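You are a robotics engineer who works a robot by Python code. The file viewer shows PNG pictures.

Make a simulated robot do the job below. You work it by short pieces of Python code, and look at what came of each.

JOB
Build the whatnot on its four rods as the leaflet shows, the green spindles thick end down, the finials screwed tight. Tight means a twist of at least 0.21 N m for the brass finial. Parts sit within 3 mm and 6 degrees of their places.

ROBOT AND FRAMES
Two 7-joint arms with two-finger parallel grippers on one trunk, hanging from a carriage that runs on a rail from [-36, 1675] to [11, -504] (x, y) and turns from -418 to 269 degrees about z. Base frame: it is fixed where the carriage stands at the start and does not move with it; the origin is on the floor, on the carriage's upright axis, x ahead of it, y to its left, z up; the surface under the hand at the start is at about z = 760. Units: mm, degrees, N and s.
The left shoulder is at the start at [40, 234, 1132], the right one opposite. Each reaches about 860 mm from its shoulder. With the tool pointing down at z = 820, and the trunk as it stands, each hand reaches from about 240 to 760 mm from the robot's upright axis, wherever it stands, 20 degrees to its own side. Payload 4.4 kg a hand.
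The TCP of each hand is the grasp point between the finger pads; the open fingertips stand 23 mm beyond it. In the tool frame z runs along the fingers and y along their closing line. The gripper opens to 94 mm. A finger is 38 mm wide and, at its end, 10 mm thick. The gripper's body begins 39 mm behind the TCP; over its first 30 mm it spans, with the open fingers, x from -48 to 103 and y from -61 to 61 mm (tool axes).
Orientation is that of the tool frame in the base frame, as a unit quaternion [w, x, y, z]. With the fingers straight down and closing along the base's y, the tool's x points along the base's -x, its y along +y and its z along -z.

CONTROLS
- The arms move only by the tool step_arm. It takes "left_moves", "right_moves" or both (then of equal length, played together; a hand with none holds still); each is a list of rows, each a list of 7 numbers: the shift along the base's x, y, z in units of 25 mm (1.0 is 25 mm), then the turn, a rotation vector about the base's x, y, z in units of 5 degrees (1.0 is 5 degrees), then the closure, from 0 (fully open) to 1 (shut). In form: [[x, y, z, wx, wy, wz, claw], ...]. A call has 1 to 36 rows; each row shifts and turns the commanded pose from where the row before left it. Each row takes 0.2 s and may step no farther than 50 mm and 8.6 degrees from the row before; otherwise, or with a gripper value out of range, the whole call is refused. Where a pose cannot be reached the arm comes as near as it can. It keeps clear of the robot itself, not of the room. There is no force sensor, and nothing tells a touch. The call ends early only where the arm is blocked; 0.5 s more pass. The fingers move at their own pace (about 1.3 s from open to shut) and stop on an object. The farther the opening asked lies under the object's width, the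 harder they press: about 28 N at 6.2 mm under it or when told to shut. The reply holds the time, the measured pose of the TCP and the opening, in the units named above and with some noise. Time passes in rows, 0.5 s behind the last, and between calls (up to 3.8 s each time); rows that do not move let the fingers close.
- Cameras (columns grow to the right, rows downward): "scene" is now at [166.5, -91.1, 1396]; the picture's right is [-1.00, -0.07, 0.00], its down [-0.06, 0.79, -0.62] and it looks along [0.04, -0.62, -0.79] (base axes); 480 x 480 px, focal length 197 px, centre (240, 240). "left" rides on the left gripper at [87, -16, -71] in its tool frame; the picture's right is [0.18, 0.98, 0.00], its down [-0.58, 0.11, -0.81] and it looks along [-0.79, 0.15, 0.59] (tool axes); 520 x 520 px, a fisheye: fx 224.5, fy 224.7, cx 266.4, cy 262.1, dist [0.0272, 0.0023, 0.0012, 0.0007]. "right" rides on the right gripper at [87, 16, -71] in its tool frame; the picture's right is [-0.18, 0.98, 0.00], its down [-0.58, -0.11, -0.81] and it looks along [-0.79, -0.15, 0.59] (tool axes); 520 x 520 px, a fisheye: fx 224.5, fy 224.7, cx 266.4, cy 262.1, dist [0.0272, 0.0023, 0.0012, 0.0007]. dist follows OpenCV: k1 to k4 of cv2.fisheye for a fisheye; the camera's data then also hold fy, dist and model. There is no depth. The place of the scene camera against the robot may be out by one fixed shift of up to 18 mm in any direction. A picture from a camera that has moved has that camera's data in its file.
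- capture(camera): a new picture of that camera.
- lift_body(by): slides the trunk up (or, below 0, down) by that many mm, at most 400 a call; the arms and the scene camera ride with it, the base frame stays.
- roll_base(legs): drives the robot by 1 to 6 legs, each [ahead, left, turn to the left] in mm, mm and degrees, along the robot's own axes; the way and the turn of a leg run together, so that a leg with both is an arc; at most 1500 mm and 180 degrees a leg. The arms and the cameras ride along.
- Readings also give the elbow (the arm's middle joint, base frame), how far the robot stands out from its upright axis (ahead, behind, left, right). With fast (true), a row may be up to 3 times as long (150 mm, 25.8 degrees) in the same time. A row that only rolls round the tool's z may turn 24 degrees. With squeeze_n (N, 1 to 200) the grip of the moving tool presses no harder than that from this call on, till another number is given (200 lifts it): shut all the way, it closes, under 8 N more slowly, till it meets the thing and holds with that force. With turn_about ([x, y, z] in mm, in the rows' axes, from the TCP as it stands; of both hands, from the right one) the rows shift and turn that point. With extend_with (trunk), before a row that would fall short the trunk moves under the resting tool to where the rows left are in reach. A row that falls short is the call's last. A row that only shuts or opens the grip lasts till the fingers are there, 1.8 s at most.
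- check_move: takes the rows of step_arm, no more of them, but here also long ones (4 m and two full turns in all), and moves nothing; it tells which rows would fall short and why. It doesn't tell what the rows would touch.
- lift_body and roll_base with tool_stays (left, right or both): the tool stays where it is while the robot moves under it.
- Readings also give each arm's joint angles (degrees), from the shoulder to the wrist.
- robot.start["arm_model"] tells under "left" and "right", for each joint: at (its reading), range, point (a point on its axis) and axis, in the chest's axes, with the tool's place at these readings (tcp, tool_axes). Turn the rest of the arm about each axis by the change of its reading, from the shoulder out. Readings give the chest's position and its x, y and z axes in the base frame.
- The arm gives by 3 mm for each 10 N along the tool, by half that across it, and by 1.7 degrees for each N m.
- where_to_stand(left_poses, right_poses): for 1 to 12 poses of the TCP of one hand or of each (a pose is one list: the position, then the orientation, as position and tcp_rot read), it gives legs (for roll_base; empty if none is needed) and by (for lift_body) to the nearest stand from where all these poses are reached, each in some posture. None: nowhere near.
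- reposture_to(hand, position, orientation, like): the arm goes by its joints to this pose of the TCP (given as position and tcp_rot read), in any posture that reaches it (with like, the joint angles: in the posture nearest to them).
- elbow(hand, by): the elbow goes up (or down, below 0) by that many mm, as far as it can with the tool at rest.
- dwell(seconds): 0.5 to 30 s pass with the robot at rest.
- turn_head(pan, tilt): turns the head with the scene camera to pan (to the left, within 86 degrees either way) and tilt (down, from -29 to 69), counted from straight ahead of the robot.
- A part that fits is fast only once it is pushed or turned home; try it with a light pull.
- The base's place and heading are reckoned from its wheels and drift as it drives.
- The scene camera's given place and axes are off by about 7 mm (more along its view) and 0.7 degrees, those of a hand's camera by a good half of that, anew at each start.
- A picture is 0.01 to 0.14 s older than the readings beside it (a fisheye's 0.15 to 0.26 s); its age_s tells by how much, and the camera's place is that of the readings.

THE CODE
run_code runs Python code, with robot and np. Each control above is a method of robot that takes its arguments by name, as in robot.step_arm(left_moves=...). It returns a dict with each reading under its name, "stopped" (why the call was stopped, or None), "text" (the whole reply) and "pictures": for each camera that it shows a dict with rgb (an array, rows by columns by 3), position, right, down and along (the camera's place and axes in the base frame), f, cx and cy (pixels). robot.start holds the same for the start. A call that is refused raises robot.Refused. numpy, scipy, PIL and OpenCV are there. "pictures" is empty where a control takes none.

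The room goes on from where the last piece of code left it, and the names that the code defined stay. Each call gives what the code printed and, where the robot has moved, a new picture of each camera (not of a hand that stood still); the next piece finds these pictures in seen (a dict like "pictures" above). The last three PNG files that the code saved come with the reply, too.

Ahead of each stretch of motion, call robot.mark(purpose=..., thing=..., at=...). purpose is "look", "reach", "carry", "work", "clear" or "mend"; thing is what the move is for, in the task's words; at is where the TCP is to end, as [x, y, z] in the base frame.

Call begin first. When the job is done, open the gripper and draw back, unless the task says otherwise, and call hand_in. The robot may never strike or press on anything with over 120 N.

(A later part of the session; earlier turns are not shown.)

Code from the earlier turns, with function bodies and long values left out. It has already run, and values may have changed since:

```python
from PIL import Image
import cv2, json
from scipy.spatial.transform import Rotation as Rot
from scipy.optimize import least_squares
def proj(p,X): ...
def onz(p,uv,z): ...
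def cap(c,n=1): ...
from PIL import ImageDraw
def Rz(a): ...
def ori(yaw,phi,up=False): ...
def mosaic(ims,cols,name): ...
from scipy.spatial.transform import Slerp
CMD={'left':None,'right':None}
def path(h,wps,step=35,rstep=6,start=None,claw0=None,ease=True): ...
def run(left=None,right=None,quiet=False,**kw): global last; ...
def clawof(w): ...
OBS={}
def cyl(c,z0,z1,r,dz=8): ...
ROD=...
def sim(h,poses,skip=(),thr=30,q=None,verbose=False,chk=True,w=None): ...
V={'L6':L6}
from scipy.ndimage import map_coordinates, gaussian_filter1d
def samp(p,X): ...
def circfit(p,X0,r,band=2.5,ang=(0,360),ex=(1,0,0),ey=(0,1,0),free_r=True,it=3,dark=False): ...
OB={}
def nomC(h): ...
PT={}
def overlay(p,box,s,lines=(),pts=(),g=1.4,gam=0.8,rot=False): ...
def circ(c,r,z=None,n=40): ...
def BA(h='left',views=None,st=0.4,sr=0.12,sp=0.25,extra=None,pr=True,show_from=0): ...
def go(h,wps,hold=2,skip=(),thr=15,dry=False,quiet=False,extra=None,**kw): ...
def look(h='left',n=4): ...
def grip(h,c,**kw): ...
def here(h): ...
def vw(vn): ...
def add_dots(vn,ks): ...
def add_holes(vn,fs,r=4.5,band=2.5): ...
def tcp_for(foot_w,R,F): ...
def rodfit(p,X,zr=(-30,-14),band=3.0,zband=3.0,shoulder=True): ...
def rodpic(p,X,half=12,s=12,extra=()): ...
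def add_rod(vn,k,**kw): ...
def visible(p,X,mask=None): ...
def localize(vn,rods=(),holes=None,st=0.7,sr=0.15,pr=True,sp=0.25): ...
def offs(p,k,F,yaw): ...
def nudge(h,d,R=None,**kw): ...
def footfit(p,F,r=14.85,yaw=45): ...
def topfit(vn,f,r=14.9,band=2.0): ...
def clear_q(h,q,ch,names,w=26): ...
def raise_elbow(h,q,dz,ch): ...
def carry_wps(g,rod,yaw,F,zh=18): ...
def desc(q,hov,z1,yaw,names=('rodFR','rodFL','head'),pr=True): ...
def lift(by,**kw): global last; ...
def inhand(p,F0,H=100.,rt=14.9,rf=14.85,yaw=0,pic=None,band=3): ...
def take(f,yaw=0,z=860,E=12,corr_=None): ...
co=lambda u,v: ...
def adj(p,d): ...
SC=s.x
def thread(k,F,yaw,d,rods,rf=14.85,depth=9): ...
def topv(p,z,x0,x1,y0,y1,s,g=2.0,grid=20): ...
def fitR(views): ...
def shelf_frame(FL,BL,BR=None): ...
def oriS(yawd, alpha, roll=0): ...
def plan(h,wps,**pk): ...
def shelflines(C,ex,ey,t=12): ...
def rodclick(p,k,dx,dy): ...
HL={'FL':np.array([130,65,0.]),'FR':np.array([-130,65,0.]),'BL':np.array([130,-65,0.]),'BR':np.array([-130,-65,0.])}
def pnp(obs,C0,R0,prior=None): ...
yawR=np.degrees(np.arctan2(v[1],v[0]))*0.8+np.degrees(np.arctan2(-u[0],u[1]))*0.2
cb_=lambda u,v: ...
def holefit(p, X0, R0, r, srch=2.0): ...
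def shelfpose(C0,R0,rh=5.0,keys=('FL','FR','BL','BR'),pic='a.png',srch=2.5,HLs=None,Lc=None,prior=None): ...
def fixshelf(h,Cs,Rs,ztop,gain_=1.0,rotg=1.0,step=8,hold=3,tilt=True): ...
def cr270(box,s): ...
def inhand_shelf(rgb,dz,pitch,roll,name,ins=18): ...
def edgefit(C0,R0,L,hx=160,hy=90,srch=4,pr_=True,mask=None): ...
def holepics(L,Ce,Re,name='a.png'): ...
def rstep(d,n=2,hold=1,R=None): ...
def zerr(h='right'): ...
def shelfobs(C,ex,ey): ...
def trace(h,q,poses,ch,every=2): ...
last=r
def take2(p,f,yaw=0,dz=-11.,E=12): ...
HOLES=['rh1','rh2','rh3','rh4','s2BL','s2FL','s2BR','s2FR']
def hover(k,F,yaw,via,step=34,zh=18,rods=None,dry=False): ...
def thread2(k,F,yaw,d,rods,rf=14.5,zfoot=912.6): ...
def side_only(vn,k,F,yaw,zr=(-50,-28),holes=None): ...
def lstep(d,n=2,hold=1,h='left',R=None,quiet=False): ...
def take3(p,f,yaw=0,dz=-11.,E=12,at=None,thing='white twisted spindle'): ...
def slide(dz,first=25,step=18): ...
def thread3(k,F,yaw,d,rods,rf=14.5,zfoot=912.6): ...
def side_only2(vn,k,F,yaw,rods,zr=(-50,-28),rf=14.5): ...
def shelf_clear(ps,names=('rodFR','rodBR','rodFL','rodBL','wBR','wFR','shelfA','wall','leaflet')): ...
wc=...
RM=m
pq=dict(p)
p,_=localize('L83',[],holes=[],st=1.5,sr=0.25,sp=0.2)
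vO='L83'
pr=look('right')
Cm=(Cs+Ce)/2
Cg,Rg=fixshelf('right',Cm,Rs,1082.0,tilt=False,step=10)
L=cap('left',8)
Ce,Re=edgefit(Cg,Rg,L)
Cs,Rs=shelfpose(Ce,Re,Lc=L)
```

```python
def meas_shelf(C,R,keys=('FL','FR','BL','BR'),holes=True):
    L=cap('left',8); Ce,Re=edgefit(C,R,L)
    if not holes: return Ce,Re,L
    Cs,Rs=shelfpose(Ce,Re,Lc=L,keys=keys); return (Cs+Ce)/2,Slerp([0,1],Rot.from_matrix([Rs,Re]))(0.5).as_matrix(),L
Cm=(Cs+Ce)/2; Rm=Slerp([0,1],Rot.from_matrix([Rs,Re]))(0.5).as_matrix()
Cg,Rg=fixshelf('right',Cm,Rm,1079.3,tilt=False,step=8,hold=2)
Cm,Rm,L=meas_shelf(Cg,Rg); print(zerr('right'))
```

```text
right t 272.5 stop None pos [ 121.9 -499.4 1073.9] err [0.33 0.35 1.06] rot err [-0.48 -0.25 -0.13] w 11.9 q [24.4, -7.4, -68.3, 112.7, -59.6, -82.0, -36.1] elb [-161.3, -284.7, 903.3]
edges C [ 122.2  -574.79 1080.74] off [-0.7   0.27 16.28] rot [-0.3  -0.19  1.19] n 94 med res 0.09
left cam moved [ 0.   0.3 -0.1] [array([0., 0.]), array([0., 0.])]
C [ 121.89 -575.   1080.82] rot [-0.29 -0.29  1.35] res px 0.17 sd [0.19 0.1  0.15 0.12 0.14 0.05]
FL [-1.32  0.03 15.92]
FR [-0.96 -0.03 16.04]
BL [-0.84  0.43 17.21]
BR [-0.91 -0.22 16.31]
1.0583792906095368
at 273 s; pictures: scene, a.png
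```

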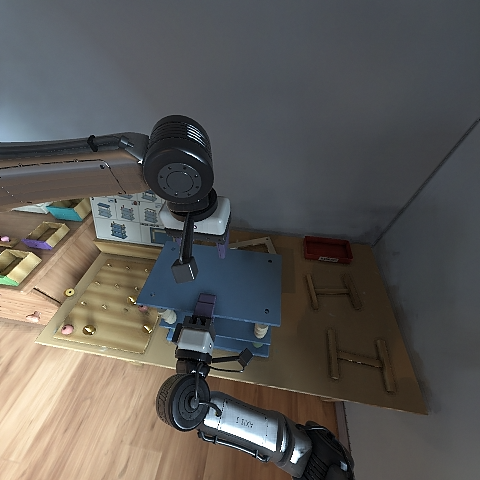

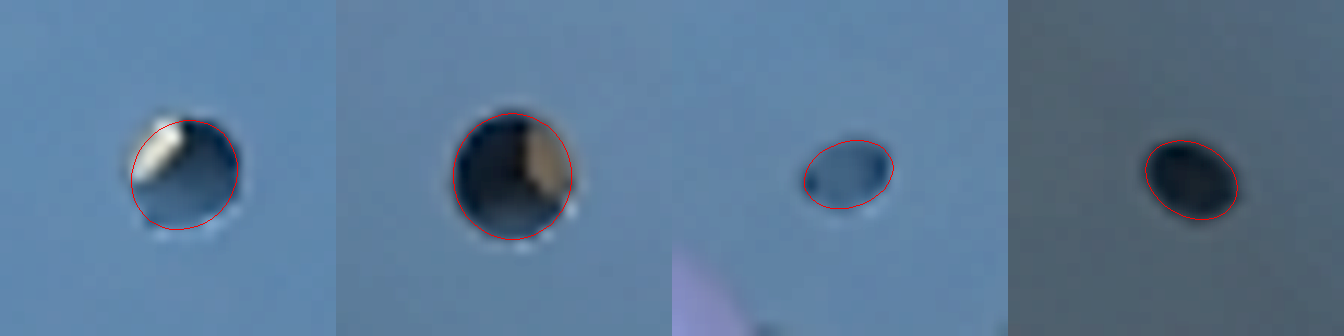

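```python
rstep([0.8,-0.1,-2],n=1,hold=0) if False else None
p0,R0=CMD['right']
run(right=[(p0+[0.8,-0.1,-1.5],R0,1.0),(p0+[0.8,-0.1,-4.5],R0,1.0),(p0+[0.8,-0.1,-8],R0,1.0),(p0+[0.8,-0.1,-8],R0,1.0)])
Cm,Rm,L=meas_shelf(Cm+[0.8,0,-8.5],Rm,holes=False); print(zerr('right')); holepics(L,Cm,Rm)
```

```text
right t 273.4 stop None pos [ 123.4 -499.2 1065.6] err [1.03 0.65 0.76] rot err [-0.48 -0.25 -0.13] w 11.9 q [23.9, -7.0, -68.6, 111.8, -60.2, -81.4, -34.9] elb [-162.7, -282.4, 902.2]
edges C [ 123.46 -575.51 1074.63] off [ 0.56 -0.46 10.18] rot [-0.28 -0.17  1.19] n 95 med res 0.11
0.7583792906093549
at 273 s; pictures: scene, right, a.png
```

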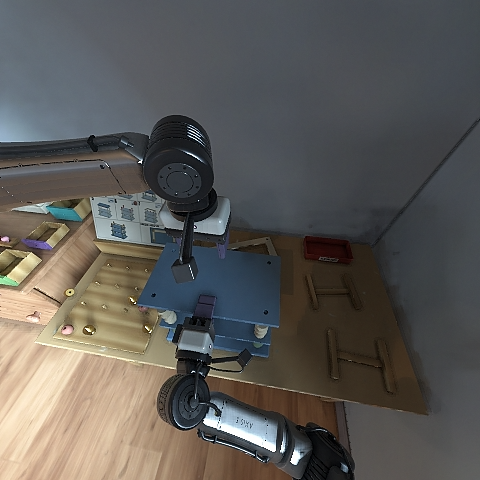

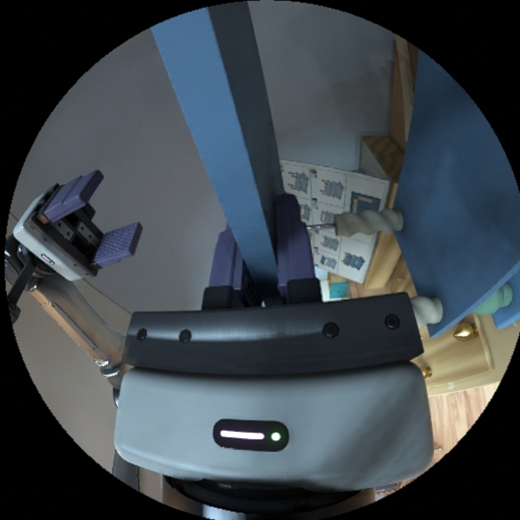

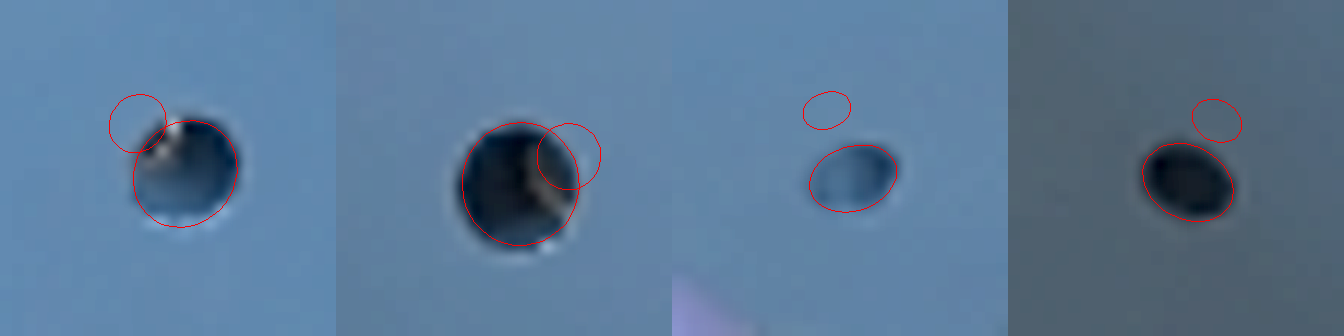

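```python
Cm,Rm,L=meas_shelf(Cm,Rm,holes=False); pr=look('right'); holepics(L,Cm,Rm)
prs=[vw('R86'),pr]
Image.fromarray(np.hstack([np.array(overlay(x,(130,0,400,330),2,[],g=1.6)) for x in prs])).save('b.png')
print(np.abs(V['R86']['rgb'][20:200,160:270].astype(float)-V[pr['name']]['rgb'][20:200,160:270]).mean())
```

```text
edges C [ 123.45 -575.48 1074.62] off [ 0.56 -0.43 10.17] rot [-0.28 -0.17  1.18] n 94 med res 0.1
R87 P [ 121.86 -499.16 1067.13] P-cmd [-0.51  0.69  2.29] rot [-0.36 -0.51 -0.02]
2.185875420875421
at 273 s; pictures: a.png, b.png
```

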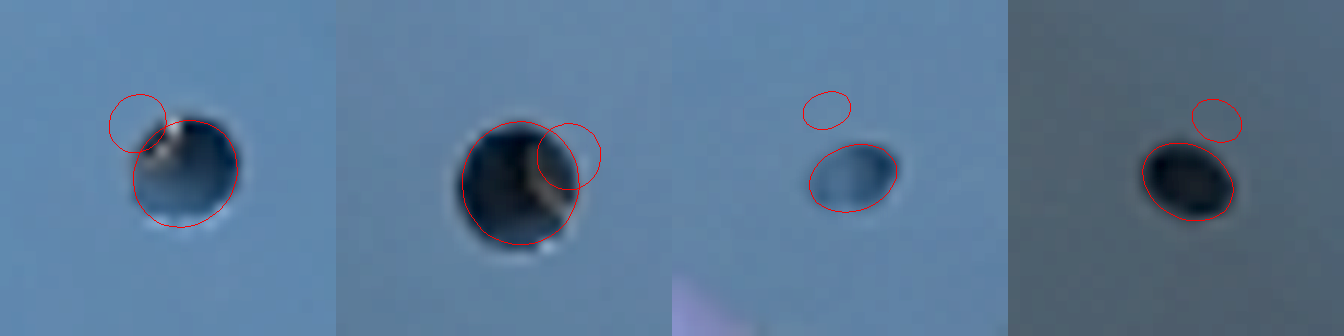

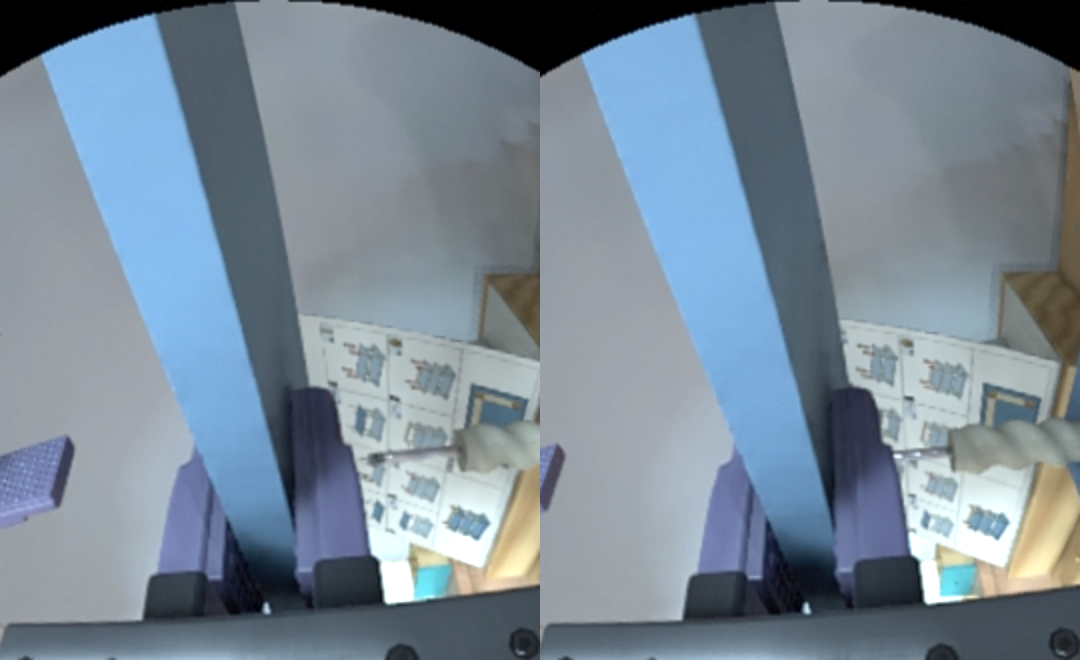

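```python
rstep([-0.3,0.3,-7],n=2,hold=1)
Cm,Rm,L=meas_shelf(Cm+[0,0,-7],Rm,holes=False); print(zerr('right'),Cm[2]-CMD['right'][0][2]); holepics(L,Cm,Rm)
```

```text
right t 274.1 stop None pos [ 123.5 -498.9 1058.9] err [1.43 0.65 1.06] rot err [-0.48 -0.49 -0.05] w 11.9 q [23.5, -6.6, -68.8, 111.3, -60.7, -80.9, -33.8] elb [-159.7, -277.3, 900.2]
edges C [ 123.54 -574.77 1068.64] off [0.64 0.29 4.19] rot [-0.3  -0.26  1.21] n 96 med res 0.12
1.0583792906095368 10.802229221508469
at 274 s; pictures: scene, right, a.png
```

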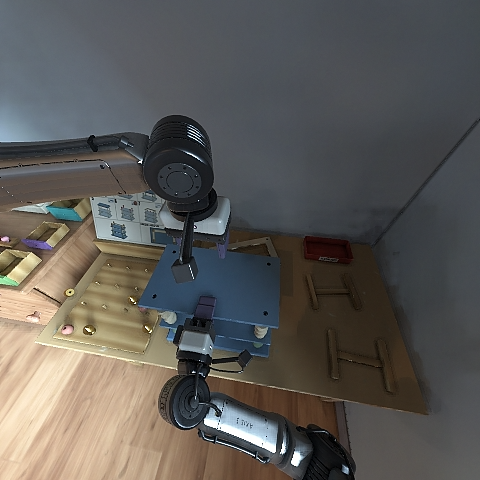

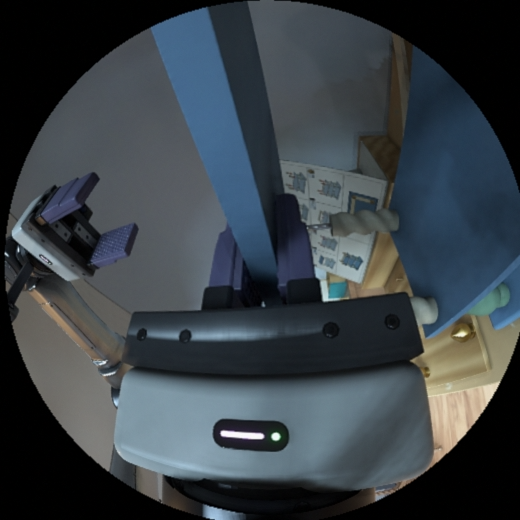

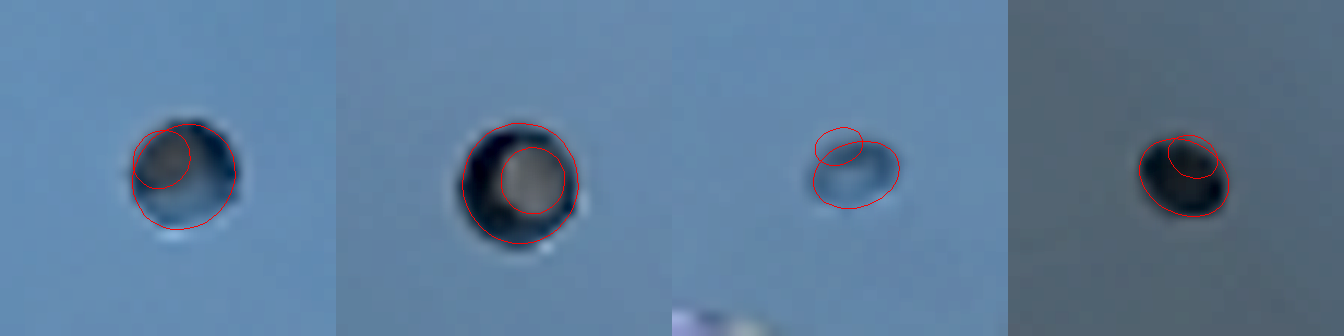

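```python
rstep([-0.4,-0.1,-7.5],n=2,hold=1)
Cm,Rm,L=meas_shelf(Cm+[0,0,-7],Rm,holes=False); print(zerr('right'),Cm[2]-CMD['right'][0][2]); holepics(L,Cm,Rm)
```

```text
right t 274.8 stop None pos [ 122.  -498.8 1051.7] err [0.33 0.85 1.36] rot err [-0.32 -0.25 -0.13] w 11.9 q [23.1, -6.1, -69.1, 110.7, -61.1, -80.4, -32.8] elb [-168.0, -280.3, 902.3]
edges C [ 122.69 -575.42 1061.08] off [-0.21 -0.37 -3.37] rot [-0.28 -0.17  1.21] n 96 med res 0.13
1.3583792906094914 10.742034100251658
at 275 s; pictures: scene, right, a.png
```

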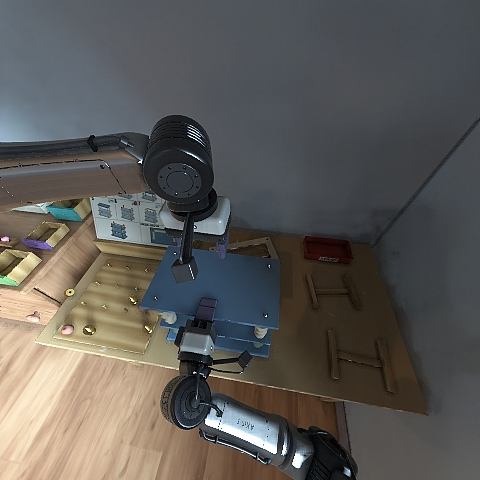

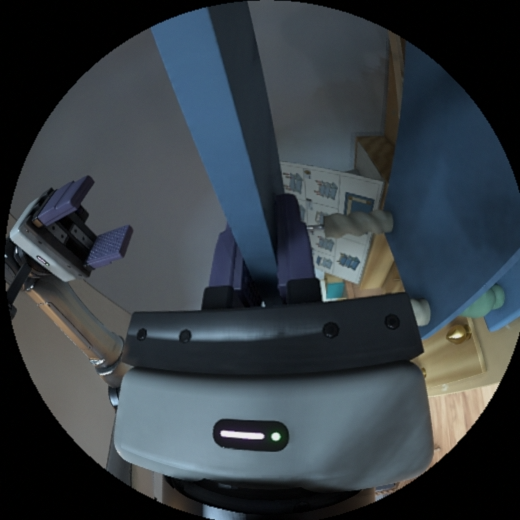

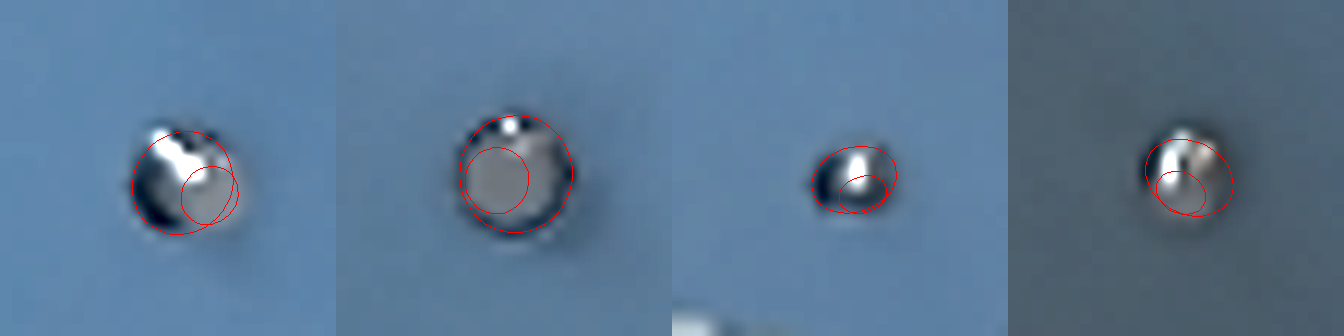

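```python
rstep([0.1,0.2,-14],n=2,hold=0)
if zerr('right')<4.5:
    rstep([0,0,-26],n=3,hold=1)
Cm,Rm,L=meas_shelf(np.r_[Cm[:2],CMD['right'][0][2]+9],Rm,holes=False); print(zerr('right'),Cm[2]-CMD['right'][0][2])
```

```text
right t 275.6 stop None pos [ 122.4 -498.5 1035.3] err [ 0.63  0.95 -1.04] rot err [-0.32 -0.41 -0.13] w 11.9 q [22.2, -5.3, -69.6, 109.4, -62.1, -79.5, -30.5] elb [-172.9, -273.3, 893.9]
right t 276.6 stop None pos [ 123.5 -499.5 1010.2] err [ 1.73 -0.05 -0.14] rot err [-0.48 -0.33 -0.05] w 11.9 q [21.5, -3.9, -70.9, 106.7, -63.5, -78.6, -26.3] elb [-180.1, -268.0, 891.2]
edges C [ 122.45 -575.08 1020.68] off [ -0.45  -0.03 -43.77] rot [-0.36 -0.33  1.21] n 111 med res 0.14
-0.14162070939050864 10.342603196009236
at 277 s; pictures: scene, right
```

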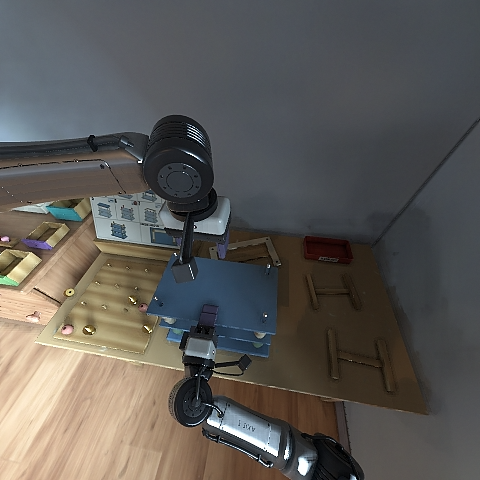

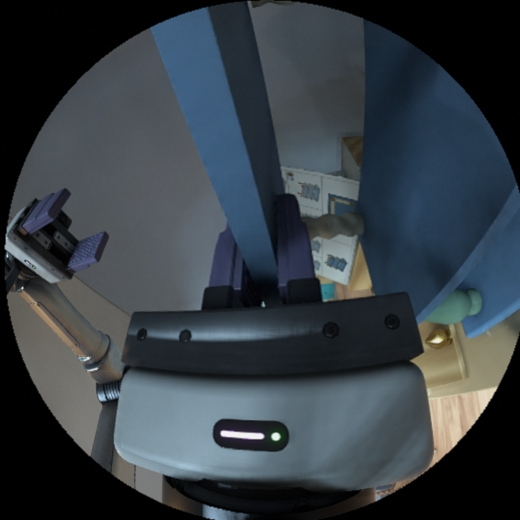

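```python
rstep([0,0,-6.2],n=2,hold=1)
Cm,Rm,L=meas_shelf(Cm+[0,0,-6],Rm,holes=False); print(zerr('right'),Cm[2]-CMD['right'][0][2])
print(last['text'])
```

```text
right t 277.4 stop None pos [ 122.4 -499.6 1008.8] err [ 0.63 -0.15  4.66] rot err [-0.49  0.07 -0.13] w 11.9 q [21.4, -3.8, -71.0, 106.5, -63.7, -78.4, -26.1] elb [-181.3, -268.2, 891.9]
edges C [ 123.04 -574.68 1014.61] off [  0.14   0.37 -49.84] rot [-0.26  0.07  1.21] n 111 med res 0.11
4.658379290609446 10.471899478177193
time_s: 277.4
left_position: [123.4, -562.4, 1226.9]
left_tcp_rot: [0.03, 0.708, 0.704, -0.033]
left_gripper_width: 58.0
left_joint angles: [115.8, 35.3, -97.3, 108.1, 107.4, -89.3, 71.8]
left_elbow: [427.0, -421.1, 1370.1]
right_position: [122.4, -499.6, 1008.8]
right_tcp_rot: [-0.009, 0.01, -0.704, 0.71]
right_gripper_width: 11.9
right_joint angles: [21.4, -3.8, -71.0, 106.5, -63.7, -78.4, -26.1]
right_elbow: [-181.3, -268.2, 891.9]
right joints allow a turn about the tool's z of: [90.0, -180.0]
trunk travel left (down, up): [-371.0, 399.0]
robot x, y, heading: [0.8, -84.8, -90.4]
stands out: [521.0, 94.0, 493.0, 295.0]
chest position: [1.3, -84.7, 1234.4]
chest axes: [[-0.0079, -1.0, 0.0002], [1.0, -0.0079, 0.0], [0.0, 0.0002, 1.0]]
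head pan, tilt: [10.0, 50.1]
at 277 s; pictures: scene
```

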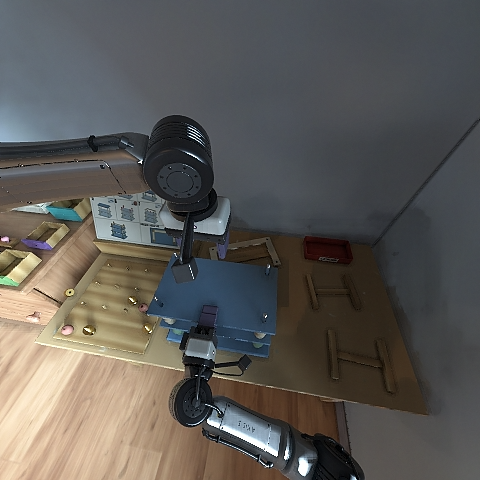

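```python
hr=here('right')
robot.mark(purpose='clear',thing='shelf',at=[-130.,-405.,1000.])
grip('right',clawof(42))
r=go('right',[(hr+[-1,70,2],None,None,22),(np.array([40,-408,1004.]),None),(np.array([-130,-405,1000.]),None)],hold=0)
Cm2,Rm2,L=meas_shelf(Cm,Rm,holes=False)
SH2=(Cm2.copy(),Rm2.copy()); OBS['shelfB']=shelfobs(Cm2,Rm2[:,0],Rm2[:,1]); OBS['stand2']=OBS['stand']+[60,-230,0]
pw=dict(vw(vO)); pw['rgb']=L['rgb']
overlay(pw,(300,0,520,220),4,[],g=1.5).save('a.png')
```

```text
right t 278.4 stop None pos [ 122.5 -500.7 1004.4] err [ 0.73 -1.25  0.26] rot err [-0.49  0.07 -0.13] w 41.9 q [21.3, -3.7, -71.1, 106.1, -63.9, -78.2, -25.6] elb [-180.5, -268.9, 892.2]
right t 281.3 stop None pos [-127.4 -403.4  999.2] err [ 1.67  0.88 -0.21] rot err [-0.48 -0.09  0.03] w 41.9 q [9.6, 38.9, -71.9, 143.3, -65.9, -79.8, -17.3] elb [-444.2, -182.1, 931.2]
edges C [ 123.83 -575.23 1014.45] off [  0.93  -0.18 -50.  ] rot [0.28 0.06 1.21] n 112 med res 0.12
at 281 s; pictures: scene, right, a.png
```

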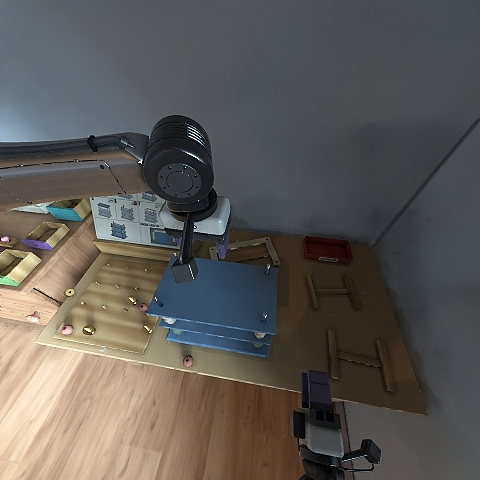

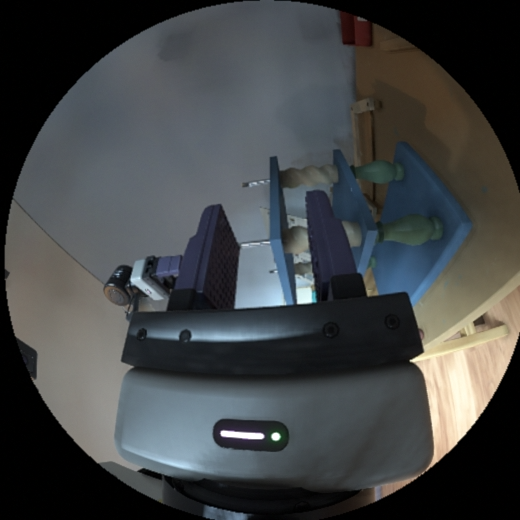

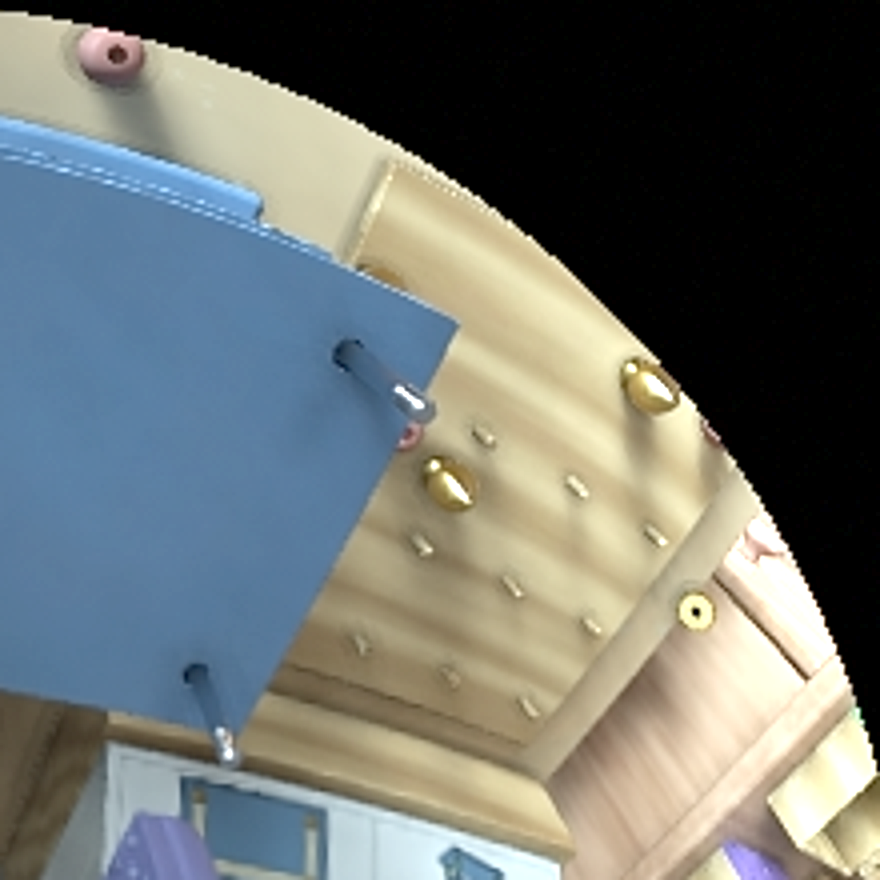

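```python
Sx=cap('scene',12); S=adj(Sx,SC)
B0={'bA':np.array([197,-427,773.5]),'bB':np.array([311,-739.3,773.5]),'bC':np.array([420,-560,783.5]),'bD':np.array([646,-444,783.5])}
ims=[]
for b,X in B0.items():
    vs=[]
    for vn in V:
        try: p=vw(vn)
        except Exception as e: continue
        d=X-p['position']; uv=proj(p,X)
        if d@p['along']>0 and np.hypot(uv[0]-266,uv[1]-262)<235 and (uv[1]<175 or uv[0]<110 or uv[0]>430): vs.append((np.linalg.norm(d),vn))
    vs.sort(); print(b,[(round(a),v) for a,v in vs[:8]])
    for dist,vn in vs[:5]:
        p=vw(vn); u,v=proj(p,X); hw=max(10,int(24*224/dist))
        I=overlay(p,(u-hw,v-hw,u+hw,v+hw),120/hw,[circ(X+[0,0,13.5],4.7),circ(X,15)],g=1.6,rot=True).resize((240,240)); ImageDraw.Draw(I).text((2,2),b+' '+vn,fill=(255,255,0)); ims.append(I)
    ims+= [Image.new('RGB',(240,240))]*(5-len(vs[:5]))
mosaic(ims,5,'a.png')
```

```text
bA [(508, 'L6')]
bB [(177, 'L13'), (177, 'L12'), (197, 'L11'), (203, 'L10'), (232, 'L19'), (266, 'L49'), (275, 'L50'), (301, 'L57')]
bC [(478, 'R46'), (480, 'R47'), (485, 'R87'), (501, 'R45'), (502, 'R86'), (523, 'L7'), (595, 'L40'), (603, 'L42')]
bD [(958, 'S30')]
at 281 s; pictures: a.png
```

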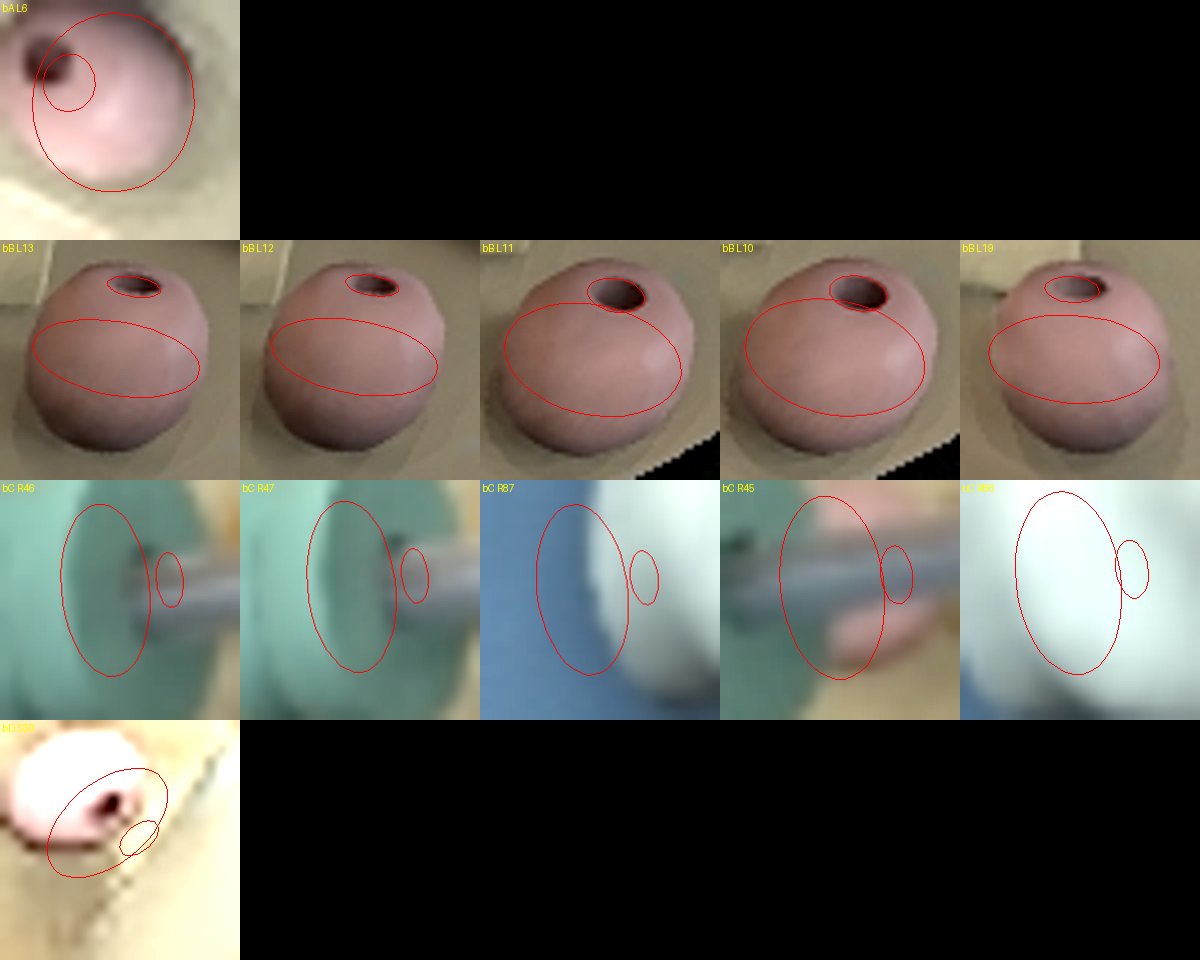

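```python
print(PT['bB'])
def silh(p,X,R,an):
    a=X-p['position']; D=np.linalg.norm(a); a=a/D; r=np.cross(a,[0,0,1]); r/=np.linalg.norm(r); u=np.cross(r,a)
    U=np.cos(an)[:,None]*r+np.sin(an)[:,None]*u
    return X-a*R*R/D, R*np.sqrt(1-R*R/D/D), U
def sph_edges(p,X,R,band=2.5,an=None):
    an=np.radians(np.arange(0,360,6.)) if an is None else np.radians(an)
    c,rr,U=silh(p,X,R,an); t=np.arange(-band,band+.01,0.1)
    I=samp(p,c+(rr+t)[None,:,None]*U[:,None,:]).astype(float); s=I.sum(-1)+30
    f=np.stack([(I[...,0]-I[...,1])/s*6,(I[...,2]-I[...,1])/s*6,np.log(s)*0.8],-1)
    g=np.linalg.norm(gaussian_filter1d(f,3,axis=1,order=1,mode='nearest'),axis=-1); j=g.argmax(1); ok=(j>0)&(j<len(t)-1)
    Y=c+(rr+t[j])[:,None]*U; d=Y-p['position']; d/=np.linalg.norm(d,axis=1)[:,None]
    return d[ok],np.degrees(an[ok]),Y[ok]
def sph_res(p,d,X,R): return np.linalg.norm(np.cross(X-p['position'],d),axis=1)-R
X=np.array([310.5,-739.3,774.]); R=16.
vs=['L13','L12','L11','L10','L19','L49','L50','L57']
for it in range(2):
    E_=[(vw(v),)+sph_edges(vw(v),X,R,band=3 if it==0 else 2) for v in vs]
    s=least_squares(lambda x:np.concatenate([sph_res(p,d,x[:3],x[3]) for p,d,a,Y in E_]),np.r_[X,R],loss='cauchy',f_scale=0.3); X=s.x[:3]; R=s.x[3]; print(X,R,np.median(np.abs(s.fun)))
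for p,d,a,Y in E_[:4]: print(p['name'],dict(zip(a.round().astype(int).tolist()[::2],sph_res(p,d,X,R).round(1).tolist()[::2])))
ims=[]
for p,d,a,Y in E_:
    u,v=proj(p,X); hw=max(10,int(24*224/np.linalg.norm(X-p['position']))); c,rr,U=silh(p,X,R,np.linspace(0,6.29,60))
    ims.append(overlay(p,(u-hw,v-hw,u+hw,v+hw),150/hw,[c+rr*U,circ(np.r_[X[:2],PT['bB'][2]],4.7)],g=1.6,rot=True).resize((300,300)))
mosaic(ims,4,'a.png')
```

```text
[ 310.7  -738.8   787.64]
[ 309.9  -741.01  772.49] 16.472806524790208 0.5770124689839218
[ 309.82 -741.15  772.47] 16.504439689134788 0.5118513989259554
L13 {0: -0.2, 12: -0.5, 24: -0.1, 36: 0.2, 48: 0.4, 60: 1.0, 72: -1.8, 84: -1.8, 96: -1.4, 108: 0.6, 120: 1.2, 132: 0.5, 144: 0.4, 156: 0.8, 168: -0.2, 180: -0.1, 192: -0.0, 204: 0.1, 216: 0.5, 228: 0.4, 240: 0.7, 252: 0.9, 264: 0.8, 276: 0.8, 288: 0.8, 300: 0.7, 312: 0.0, 324: 0.0, 336: -0.5, 348: -0.8}
L12 {0: -0.8, 12: -0.7, 24: -0.5, 36: -0.2, 48: 0.0, 60: 0.6, 72: 0.6, 84: -1.8, 96: 0.1, 108: 0.4, 120: 0.9, 132: 0.4, 144: 0.2, 156: 0.6, 168: -0.1, 180: -0.1, 192: -0.0, 204: 0.1, 216: 0.6, 228: 0.3, 240: 1.0, 252: 1.1, 264: 1.0, 276: 1.0, 288: 1.1, 300: 0.5, 312: 0.0, 324: 0.0, 336: -0.4, 348: -0.8}
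L11 {0: -0.2, 12: -0.4, 24: -0.1, 36: 0.1, 48: -0.2, 60: 0.2, 72: 0.5, 84: 0.2, 96: 0.3, 108: 0.4, 120: 0.1, 132: -0.4, 144: -0.4, 156: -0.5, 168: -1.0, 180: -0.6, 192: 0.1, 204: 0.2, 216: 0.2, 228: 0.7, 240: 0.8, 252: 1.3, 264: 1.4, 276: 1.4, 288: 1.6, 300: -0.1, 312: 0.9, 324: 0.5, 336: -0.1, 348: -0.1}
L10 {0: -0.2, 12: -0.7, 24: -0.3, 36: -0.1, 48: -0.4, 60: 0.0, 72: 0.5, 84: -0.0, 96: -0.0, 108: -0.1, 120: -0.3, 132: -0.4, 144: -0.4, 156: -0.4, 168: -0.6, 180: 0.2, 192: -0.2, 204: -0.5, 216: -0.4, 228: 0.1, 240: 0.8, 252: 1.3, 264: 1.4, 276: 1.4, 288: 1.3, 300: 0.6, 312: 0.8, 324: -0.2, 336: -0.3, 348: -0.3}
at 281 s; pictures: a.png
```

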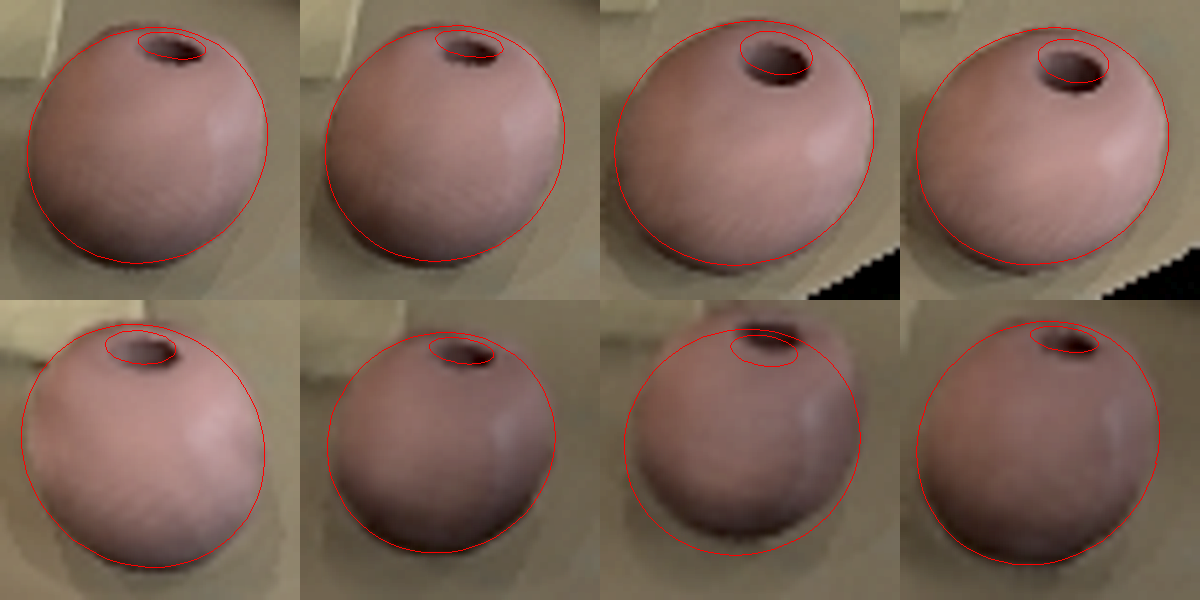

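```python
def bprof(sh):
    R,Re,H,k=sh; t=np.linspace(0,1,25); return (t-0.5)*H, Re+(R-Re)*np.maximum(np.sin(np.pi*t),0)**k
def support(n,prof,ax):
    z,r=prof; nz=n@ax; nr=np.sqrt(np.maximum(1-nz**2,0)); return (nz[...,None]*z+nr[...,None]*r).max(-1)
def sor_dist(cam,d,X,prof,ax=np.array([0,0,1.])):
    v=cam-X; w=v-d*(d@v)[:,None]; w/=np.linalg.norm(w,axis=1)[:,None]; t=np.cross(d,w); an=np.radians(np.arange(-50,50.1,1.))
    n=np.cos(an)[None,:,None]*w[:,None]+np.sin(an)[None,:,None]*t[:,None]
    return (n@v-support(n,prof,ax)).max(1)
def sor_outline(p,X,prof,an,ax=np.array([0,0,1.])):
    cam=p['position']; a=X-cam; D=np.linalg.norm(a); a=a/D; r=np.cross(a,ax); r/=np.linalg.norm(r); u=np.cross(r,a)
    U=np.cos(an)[:,None]*r+np.sin(an)[:,None]*u; rho=np.full(len(an),15.)
    for i in range(5):
        d=X+rho[:,None]*U-cam; d/=np.linalg.norm(d,axis=1)[:,None]; rho=rho-sor_dist(cam,d,X,prof,ax)
    return rho,U
def sor_edges(p,X,prof,band=2.5,an=None,ax=np.array([0,0,1.]),mask=None):
    an=np.radians(np.arange(0,360,6.) if an is None else an); rho,U=sor_outline(p,X,prof,an,ax); t=np.arange(-band,band+.01,0.1)
    I=samp(p,X+(rho[:,None]+t)[:,:,None]*U[:,None,:]).astype(float); s=I.sum(-1)+30
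    f=np.stack([(I[...,0]-I[...,1])/s*8,(I[...,2]-I[...,1])/s*8,np.log(s)*0.7],-1)
    g=np.linalg.norm(gaussian_filter1d(f,3,axis=1,order=1,mode='nearest'),axis=-1); j=g.argmax(1); ok=(j>0)&(j<len(t)-1)
    Y=X+(rho+t[j])[:,None]*U
    if mask is not None: ok&=np.array([visible(p,y,mask) for y in Y])
    d=Y-p['position']; d/=np.linalg.norm(d,axis=1)[:,None]
    return d[ok],np.degrees(an[ok]),Y[ok]
def sor_line(p,X,prof,ax=np.array([0,0,1.])):
    rho,U=sor_outline(p,X,prof,np.linspace(0,2*np.pi,73),ax); return X+rho[:,None]*U
X=np.array([310.3,-739.5,773.]); sh=np.array([16,10,29,1.])
vs=['L13','L12','L11','L10','L19','L49','L57']
for it in range(3):
    E_=[(vw(v),)+sor_edges(vw(v),X,bprof(sh),band=3 if it==0 else 1.8) for v in vs]
    def res(x):
        o=[sor_dist(p['position']+x[7+3*i:10+3*i],d,x[:3],bprof(x[3:7])) for i,(p,d,a,Y) in enumerate(E_)]
        return np.concatenate(o+[x[7:]*0.5,[(x[6]-1)*0.5]])
    s=least_squares(res,np.r_[X,sh,np.zeros(3*len(vs))],loss='cauchy',f_scale=0.3); X=s.x[:3]; sh=s.x[3:7]; print(X,sh,np.median(np.abs(s.fun)))
ims=[]
for i,(p,d,a,Y) in enumerate(E_):
    Xi=X-s.x[7+3*i:10+3*i]; u,v=proj(p,X); hw=max(10,int(24*224/np.linalg.norm(X-p['position'])))
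    ims.append(overlay(p,(u-hw,v-hw,u+hw,v+hw),150/hw,[sor_line(p,Xi,bprof(sh)),circ(Xi+[0,0,sh[2]/2],4.7)],g=1.6,rot=True).resize((300,300)))
mosaic(ims,4,'a.png'); BSH=sh.copy(); B0['bB']=X.copy()
```

```text
[ 313.26 -734.63  776.25] [15.37  6.4  29.47  0.51] 0.14102936733290328
[ 312.92 -735.32  775.85] [15.46  6.07 29.82  0.5 ] 0.13207932101196107
[ 312.77 -735.64  775.7 ] [15.49  6.16 29.81  0.5 ] 0.13845656693940622
at 281 s; pictures: a.png
```

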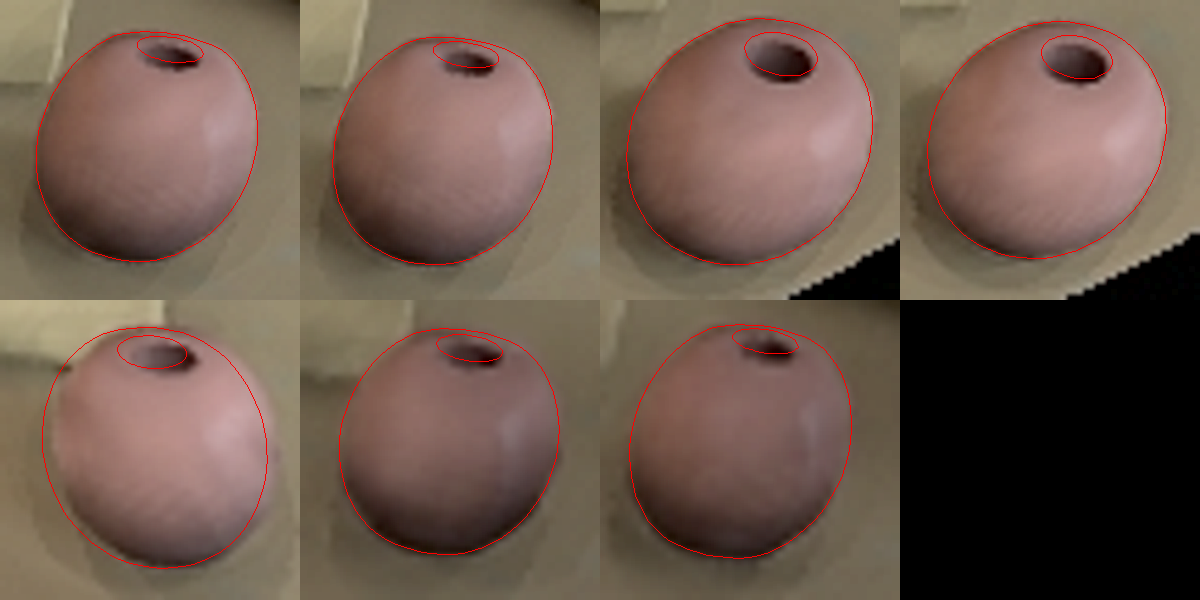

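```python
BSH=np.array([15.7,8.0,29.,0.65])
B0['bA']=np.array([198.5,-425,774.5]); B0['bB']=np.array([311.3,-738,774.5]); B0['bC'][2]=784.5; B0['bD'][2]=784.5
for b in ['bA','bC','bD']:
    uv=proj(S,B0[b]); u,v=np.round(uv).astype(int); P_=S['rgb'][v-9:v+10,u-9:u+10].astype(float); m=(P_[...,0]-P_[...,1]>22)&(P_[...,2]>0.85*P_[...,1])
    yy,xx=np.nonzero(m); print(b,m.sum(),onz(S,[u-9+xx.mean(),v-9+yy.mean()],B0[b][2]))
OBS['rail']=np.vstack([np.linspace(PT[a],PT[b],30)+[dx,dy,0] for a,b in(('rh1','rh2'),('rh2','rh4'),('rh4','rh3')) for dx in(-14,14) for dy in(-14,14)])
OBS['tray']=np.array([[x,y,770.] for x in np.arange(330,700,12) for y in np.arange(-780,-410,12)])
OBS['pegs']=np.vstack([cyl([x,y],770,792,4) for x in(400,482,565,648) for y in(-540,-625,-710)])
PH=70; c50=clawof(52)
def simseq(h,segs,q=None,start=None,thr=30):
    for nm,wps,skip,w in segs:
        ps=path(h,wps,start=start or CMD[h]); print(nm,end=' '); q=sim(h,ps,q=q,skip=skip,thr=thr,chk=False,w=w); start=(ps[-1][0],ps[-1][1])
    return q,start
def gB(b): return B0[b]+[0,0,16]
def hB(k,z=0): return ROD[k]+[0,0,18+14.5+16+z]
for ya in (0,20,40):
    Ra=ori(ya,PH)
    simseq('left',[('toA',[(np.array([90,-470,1150.]),ori(ya,78)),(np.array([90,-425,1020.]),Ra),(np.array([150,-420,900.]),Ra),(gB('bA')+[0,0,45],Ra),(gB('bA'),Ra)],['bA','table'],52),
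      ('A>FR',[(gB('bA')+[0,0,45],Ra),(np.array([110,-425,930.]),Ra),(np.array([40,-440,1060.]),ori(30,PH)),(np.array([10,-480,1120.]),ori(35,PH)),(hB('FR'),None),(hB('FR',-68),None)],['bA','rodFR','shelfB','table'],31)])
```

```text
bA 62 [ 202.03 -422.38  774.5 ]
bC 49 [ 423.16 -558.46  784.5 ]
bD 85 [ 645.18 -440.89  784.5 ]
toA rows 16 ik err 0.0 q end [  77.   39. -136.  125.   22.  -64.  117.] elbow [ 453. -419. 1143.] close: [((22.4, 14), ('finger', 'base'))]
A>FR rows 17 ik err 0.0 q end [ 106.   18. -114.  121.   74.  -59.   73.] elbow [ 324. -481. 1323.] close: [((14.3, 16), ('finger', 'wFR')), ((22.7, 0), ('finger', 'base'))]
toA rows 16 ik err 0.0 q end [  73.   45. -130.  125.   20.  -57.   91.] elbow [ 484. -389. 1132.] close: [((12.5, 14), ('finger', 'base')), ((22.8, 7), ('finger', 'shelfB')), ((22.8, 13), ('box', 'shelfA')), ((25.4, 10), ('finger', 'shelfA')), ((28.2, 9), ('box', 'shelfB')), ((29.4, 12), ('body', 'shelfA'))]
A>FR rows 16 ik err 0.0 q end [ 100.   21. -107.  121.   72.  -66.   71.] elbow [ 337. -484. 1287.] close: [((14.3, 15), ('finger', 'wFR')), ((14.9, 0), ('finger', 'base')), ((22.7, 1), ('box', 'shelfA')), ((25.6, 4), ('finger', 'shelfA')), ((26.5, 2), ('body', 'shelfA'))]
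toA rows 20 ik err 0.0 q end [  69.   50. -124.  124.   25.  -49.   63.] elbow [ 505. -364. 1125.] close: [((6.1, 18), ('finger', 'base')), ((13.8, 16), ('body', 'shelfA')), ((14.6, 10), ('finger', 'shelfB')), ((16.6, 13), ('body', 'shelfB')), ((18.2, 17), ('box', 'shelfA')), ((19.3, 14), ('finger', 'shelfA')), ((21.9, 13), ('box', 'shelfB')), ((22.1, 19), ('body', 'gFL')), ((27.8, 17), ('body', 'wFL'))]
A>FR rows 16 ik err 0.0 q end [  94.   22. -100.  121.   69.  -72.   68.] elbow [ 345. -485. 1252.] close: [((10.8, 0), ('finger', 'base')), ((11.7, 2), ('body', 'shelfA')), ((14.3, 15), ('finger', 'wFR')), ((17.8, 1), ('box', 'shelfA')), ((21.6, 4), ('finger', 'shelfA')), ((22.1, 0), ('body', 'gFL')), ((27.7, 1), ('body', 'wFL'))]
at 281 s; pictures: none, as the robot has not moved
```

```python
B0['bA']=np.array([200.,-424,774.5]); B0['bC']=np.array([421.5,-559.5,784.5]); B0['bD']=np.array([645,-442.,784.5])
def beadfit(p,X,band=3.0,fixz=True,an=None,mask=None,ax=np.array([0,0,1.]),sh=None,pic=None,it=3,pr=True):
    prof=bprof(BSH if sh is None else sh); X=np.array(X,float); z0=X[2]
    for i in range(it):
        d,a,Y=sor_edges(p,X,prof,band=band if i==0 else max(1.5,band/2/i),an=an,mask=mask,ax=ax)
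        s=least_squares(lambda x:np.r_[sor_dist(p['position'],d,x,prof,ax),(x[2]-z0)*(3 if fixz else 0.0)],X,loss='cauchy',f_scale=0.3); X=s.x
    if pr: print('bead',X,'n',len(d),'res',np.median(np.abs(s.fun)).round(2))
    if pic:
        u,v=proj(p,X); hw=max(10,int(24*224/np.linalg.norm(X-p['position'])))
        overlay(p,(u-hw,v-hw,u+hw,v+hw),int(350/hw),[sor_line(p,X,prof,ax),circ(X+ax*BSH[2]/2,4.7)],g=1.5,rot=True).save(pic)
    return X
def pinkblob(p,X,z):
    u,v=np.round(proj(p,X)).astype(int); hw=int(32*224/np.linalg.norm(X-p['position'])); u0,v0=max(u-hw,0),max(v-hw,0)
    P_=p['rgb'][v0:v+hw,u0:u+hw].astype(float); m=((P_[...,0]-P_[...,1])/(P_.sum(-1)+30)>0.055)&(P_[...,2]>0.85*P_[...,1])&(P_[...,2]<P_[...,0])
    n,lab,st,ce=cv2.connectedComponentsWithStats(m.astype('u1')); i=1+st[1:,4].argmax(); x,y,w,h=st[i,:4]
    return onz(p,[u0+x+(w-1)/2,v0+y+(h-1)/2],z)
Ra=ori(0,PH)
robot.mark(purpose='reach',thing='pink bead',at=[float(x) for x in gB('bA')])
go('left',[(np.array([95,-475,1150.]),ori(0,78),c50),(np.array([95,-423,1020.]),Ra),(np.array([155,-420,900.]),Ra),(gB('bA')+[0,0,48],Ra),(gB('bA')+[0,0,30],Ra,None,15)])
p=look(); X=pinkblob(p,B0['bA'],774.5); print(X); X=beadfit(p,X,pic='a.png',mask=RM); beadfit(p,X,fixz=False,mask=RM)
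```

```text
left t 285.0 stop None pos [ 196.  -421.6  819.2] err [-2.9  2.7 -1.9] rot err [-0.12 -0.14 -0.31] w 52.1 q [71.1, 45.6, -124.3, 129.3, 24.4, -69.8, 106.5] elb [486.9, -387.7, 1132.5]
L88 P [ 196.95 -423.2   820.33] P-cmd [-1.95  1.1  -0.77] rot [-0.2  -0.08 -0.11]
[ 202.61 -425.18  774.5 ]
bead [ 202.32 -426.34  774.54] n 60 res 0.1
bead [ 202.24 -426.05  774.82] n 60 res 0.1
at 285 s; pictures: scene, left, a.png
```

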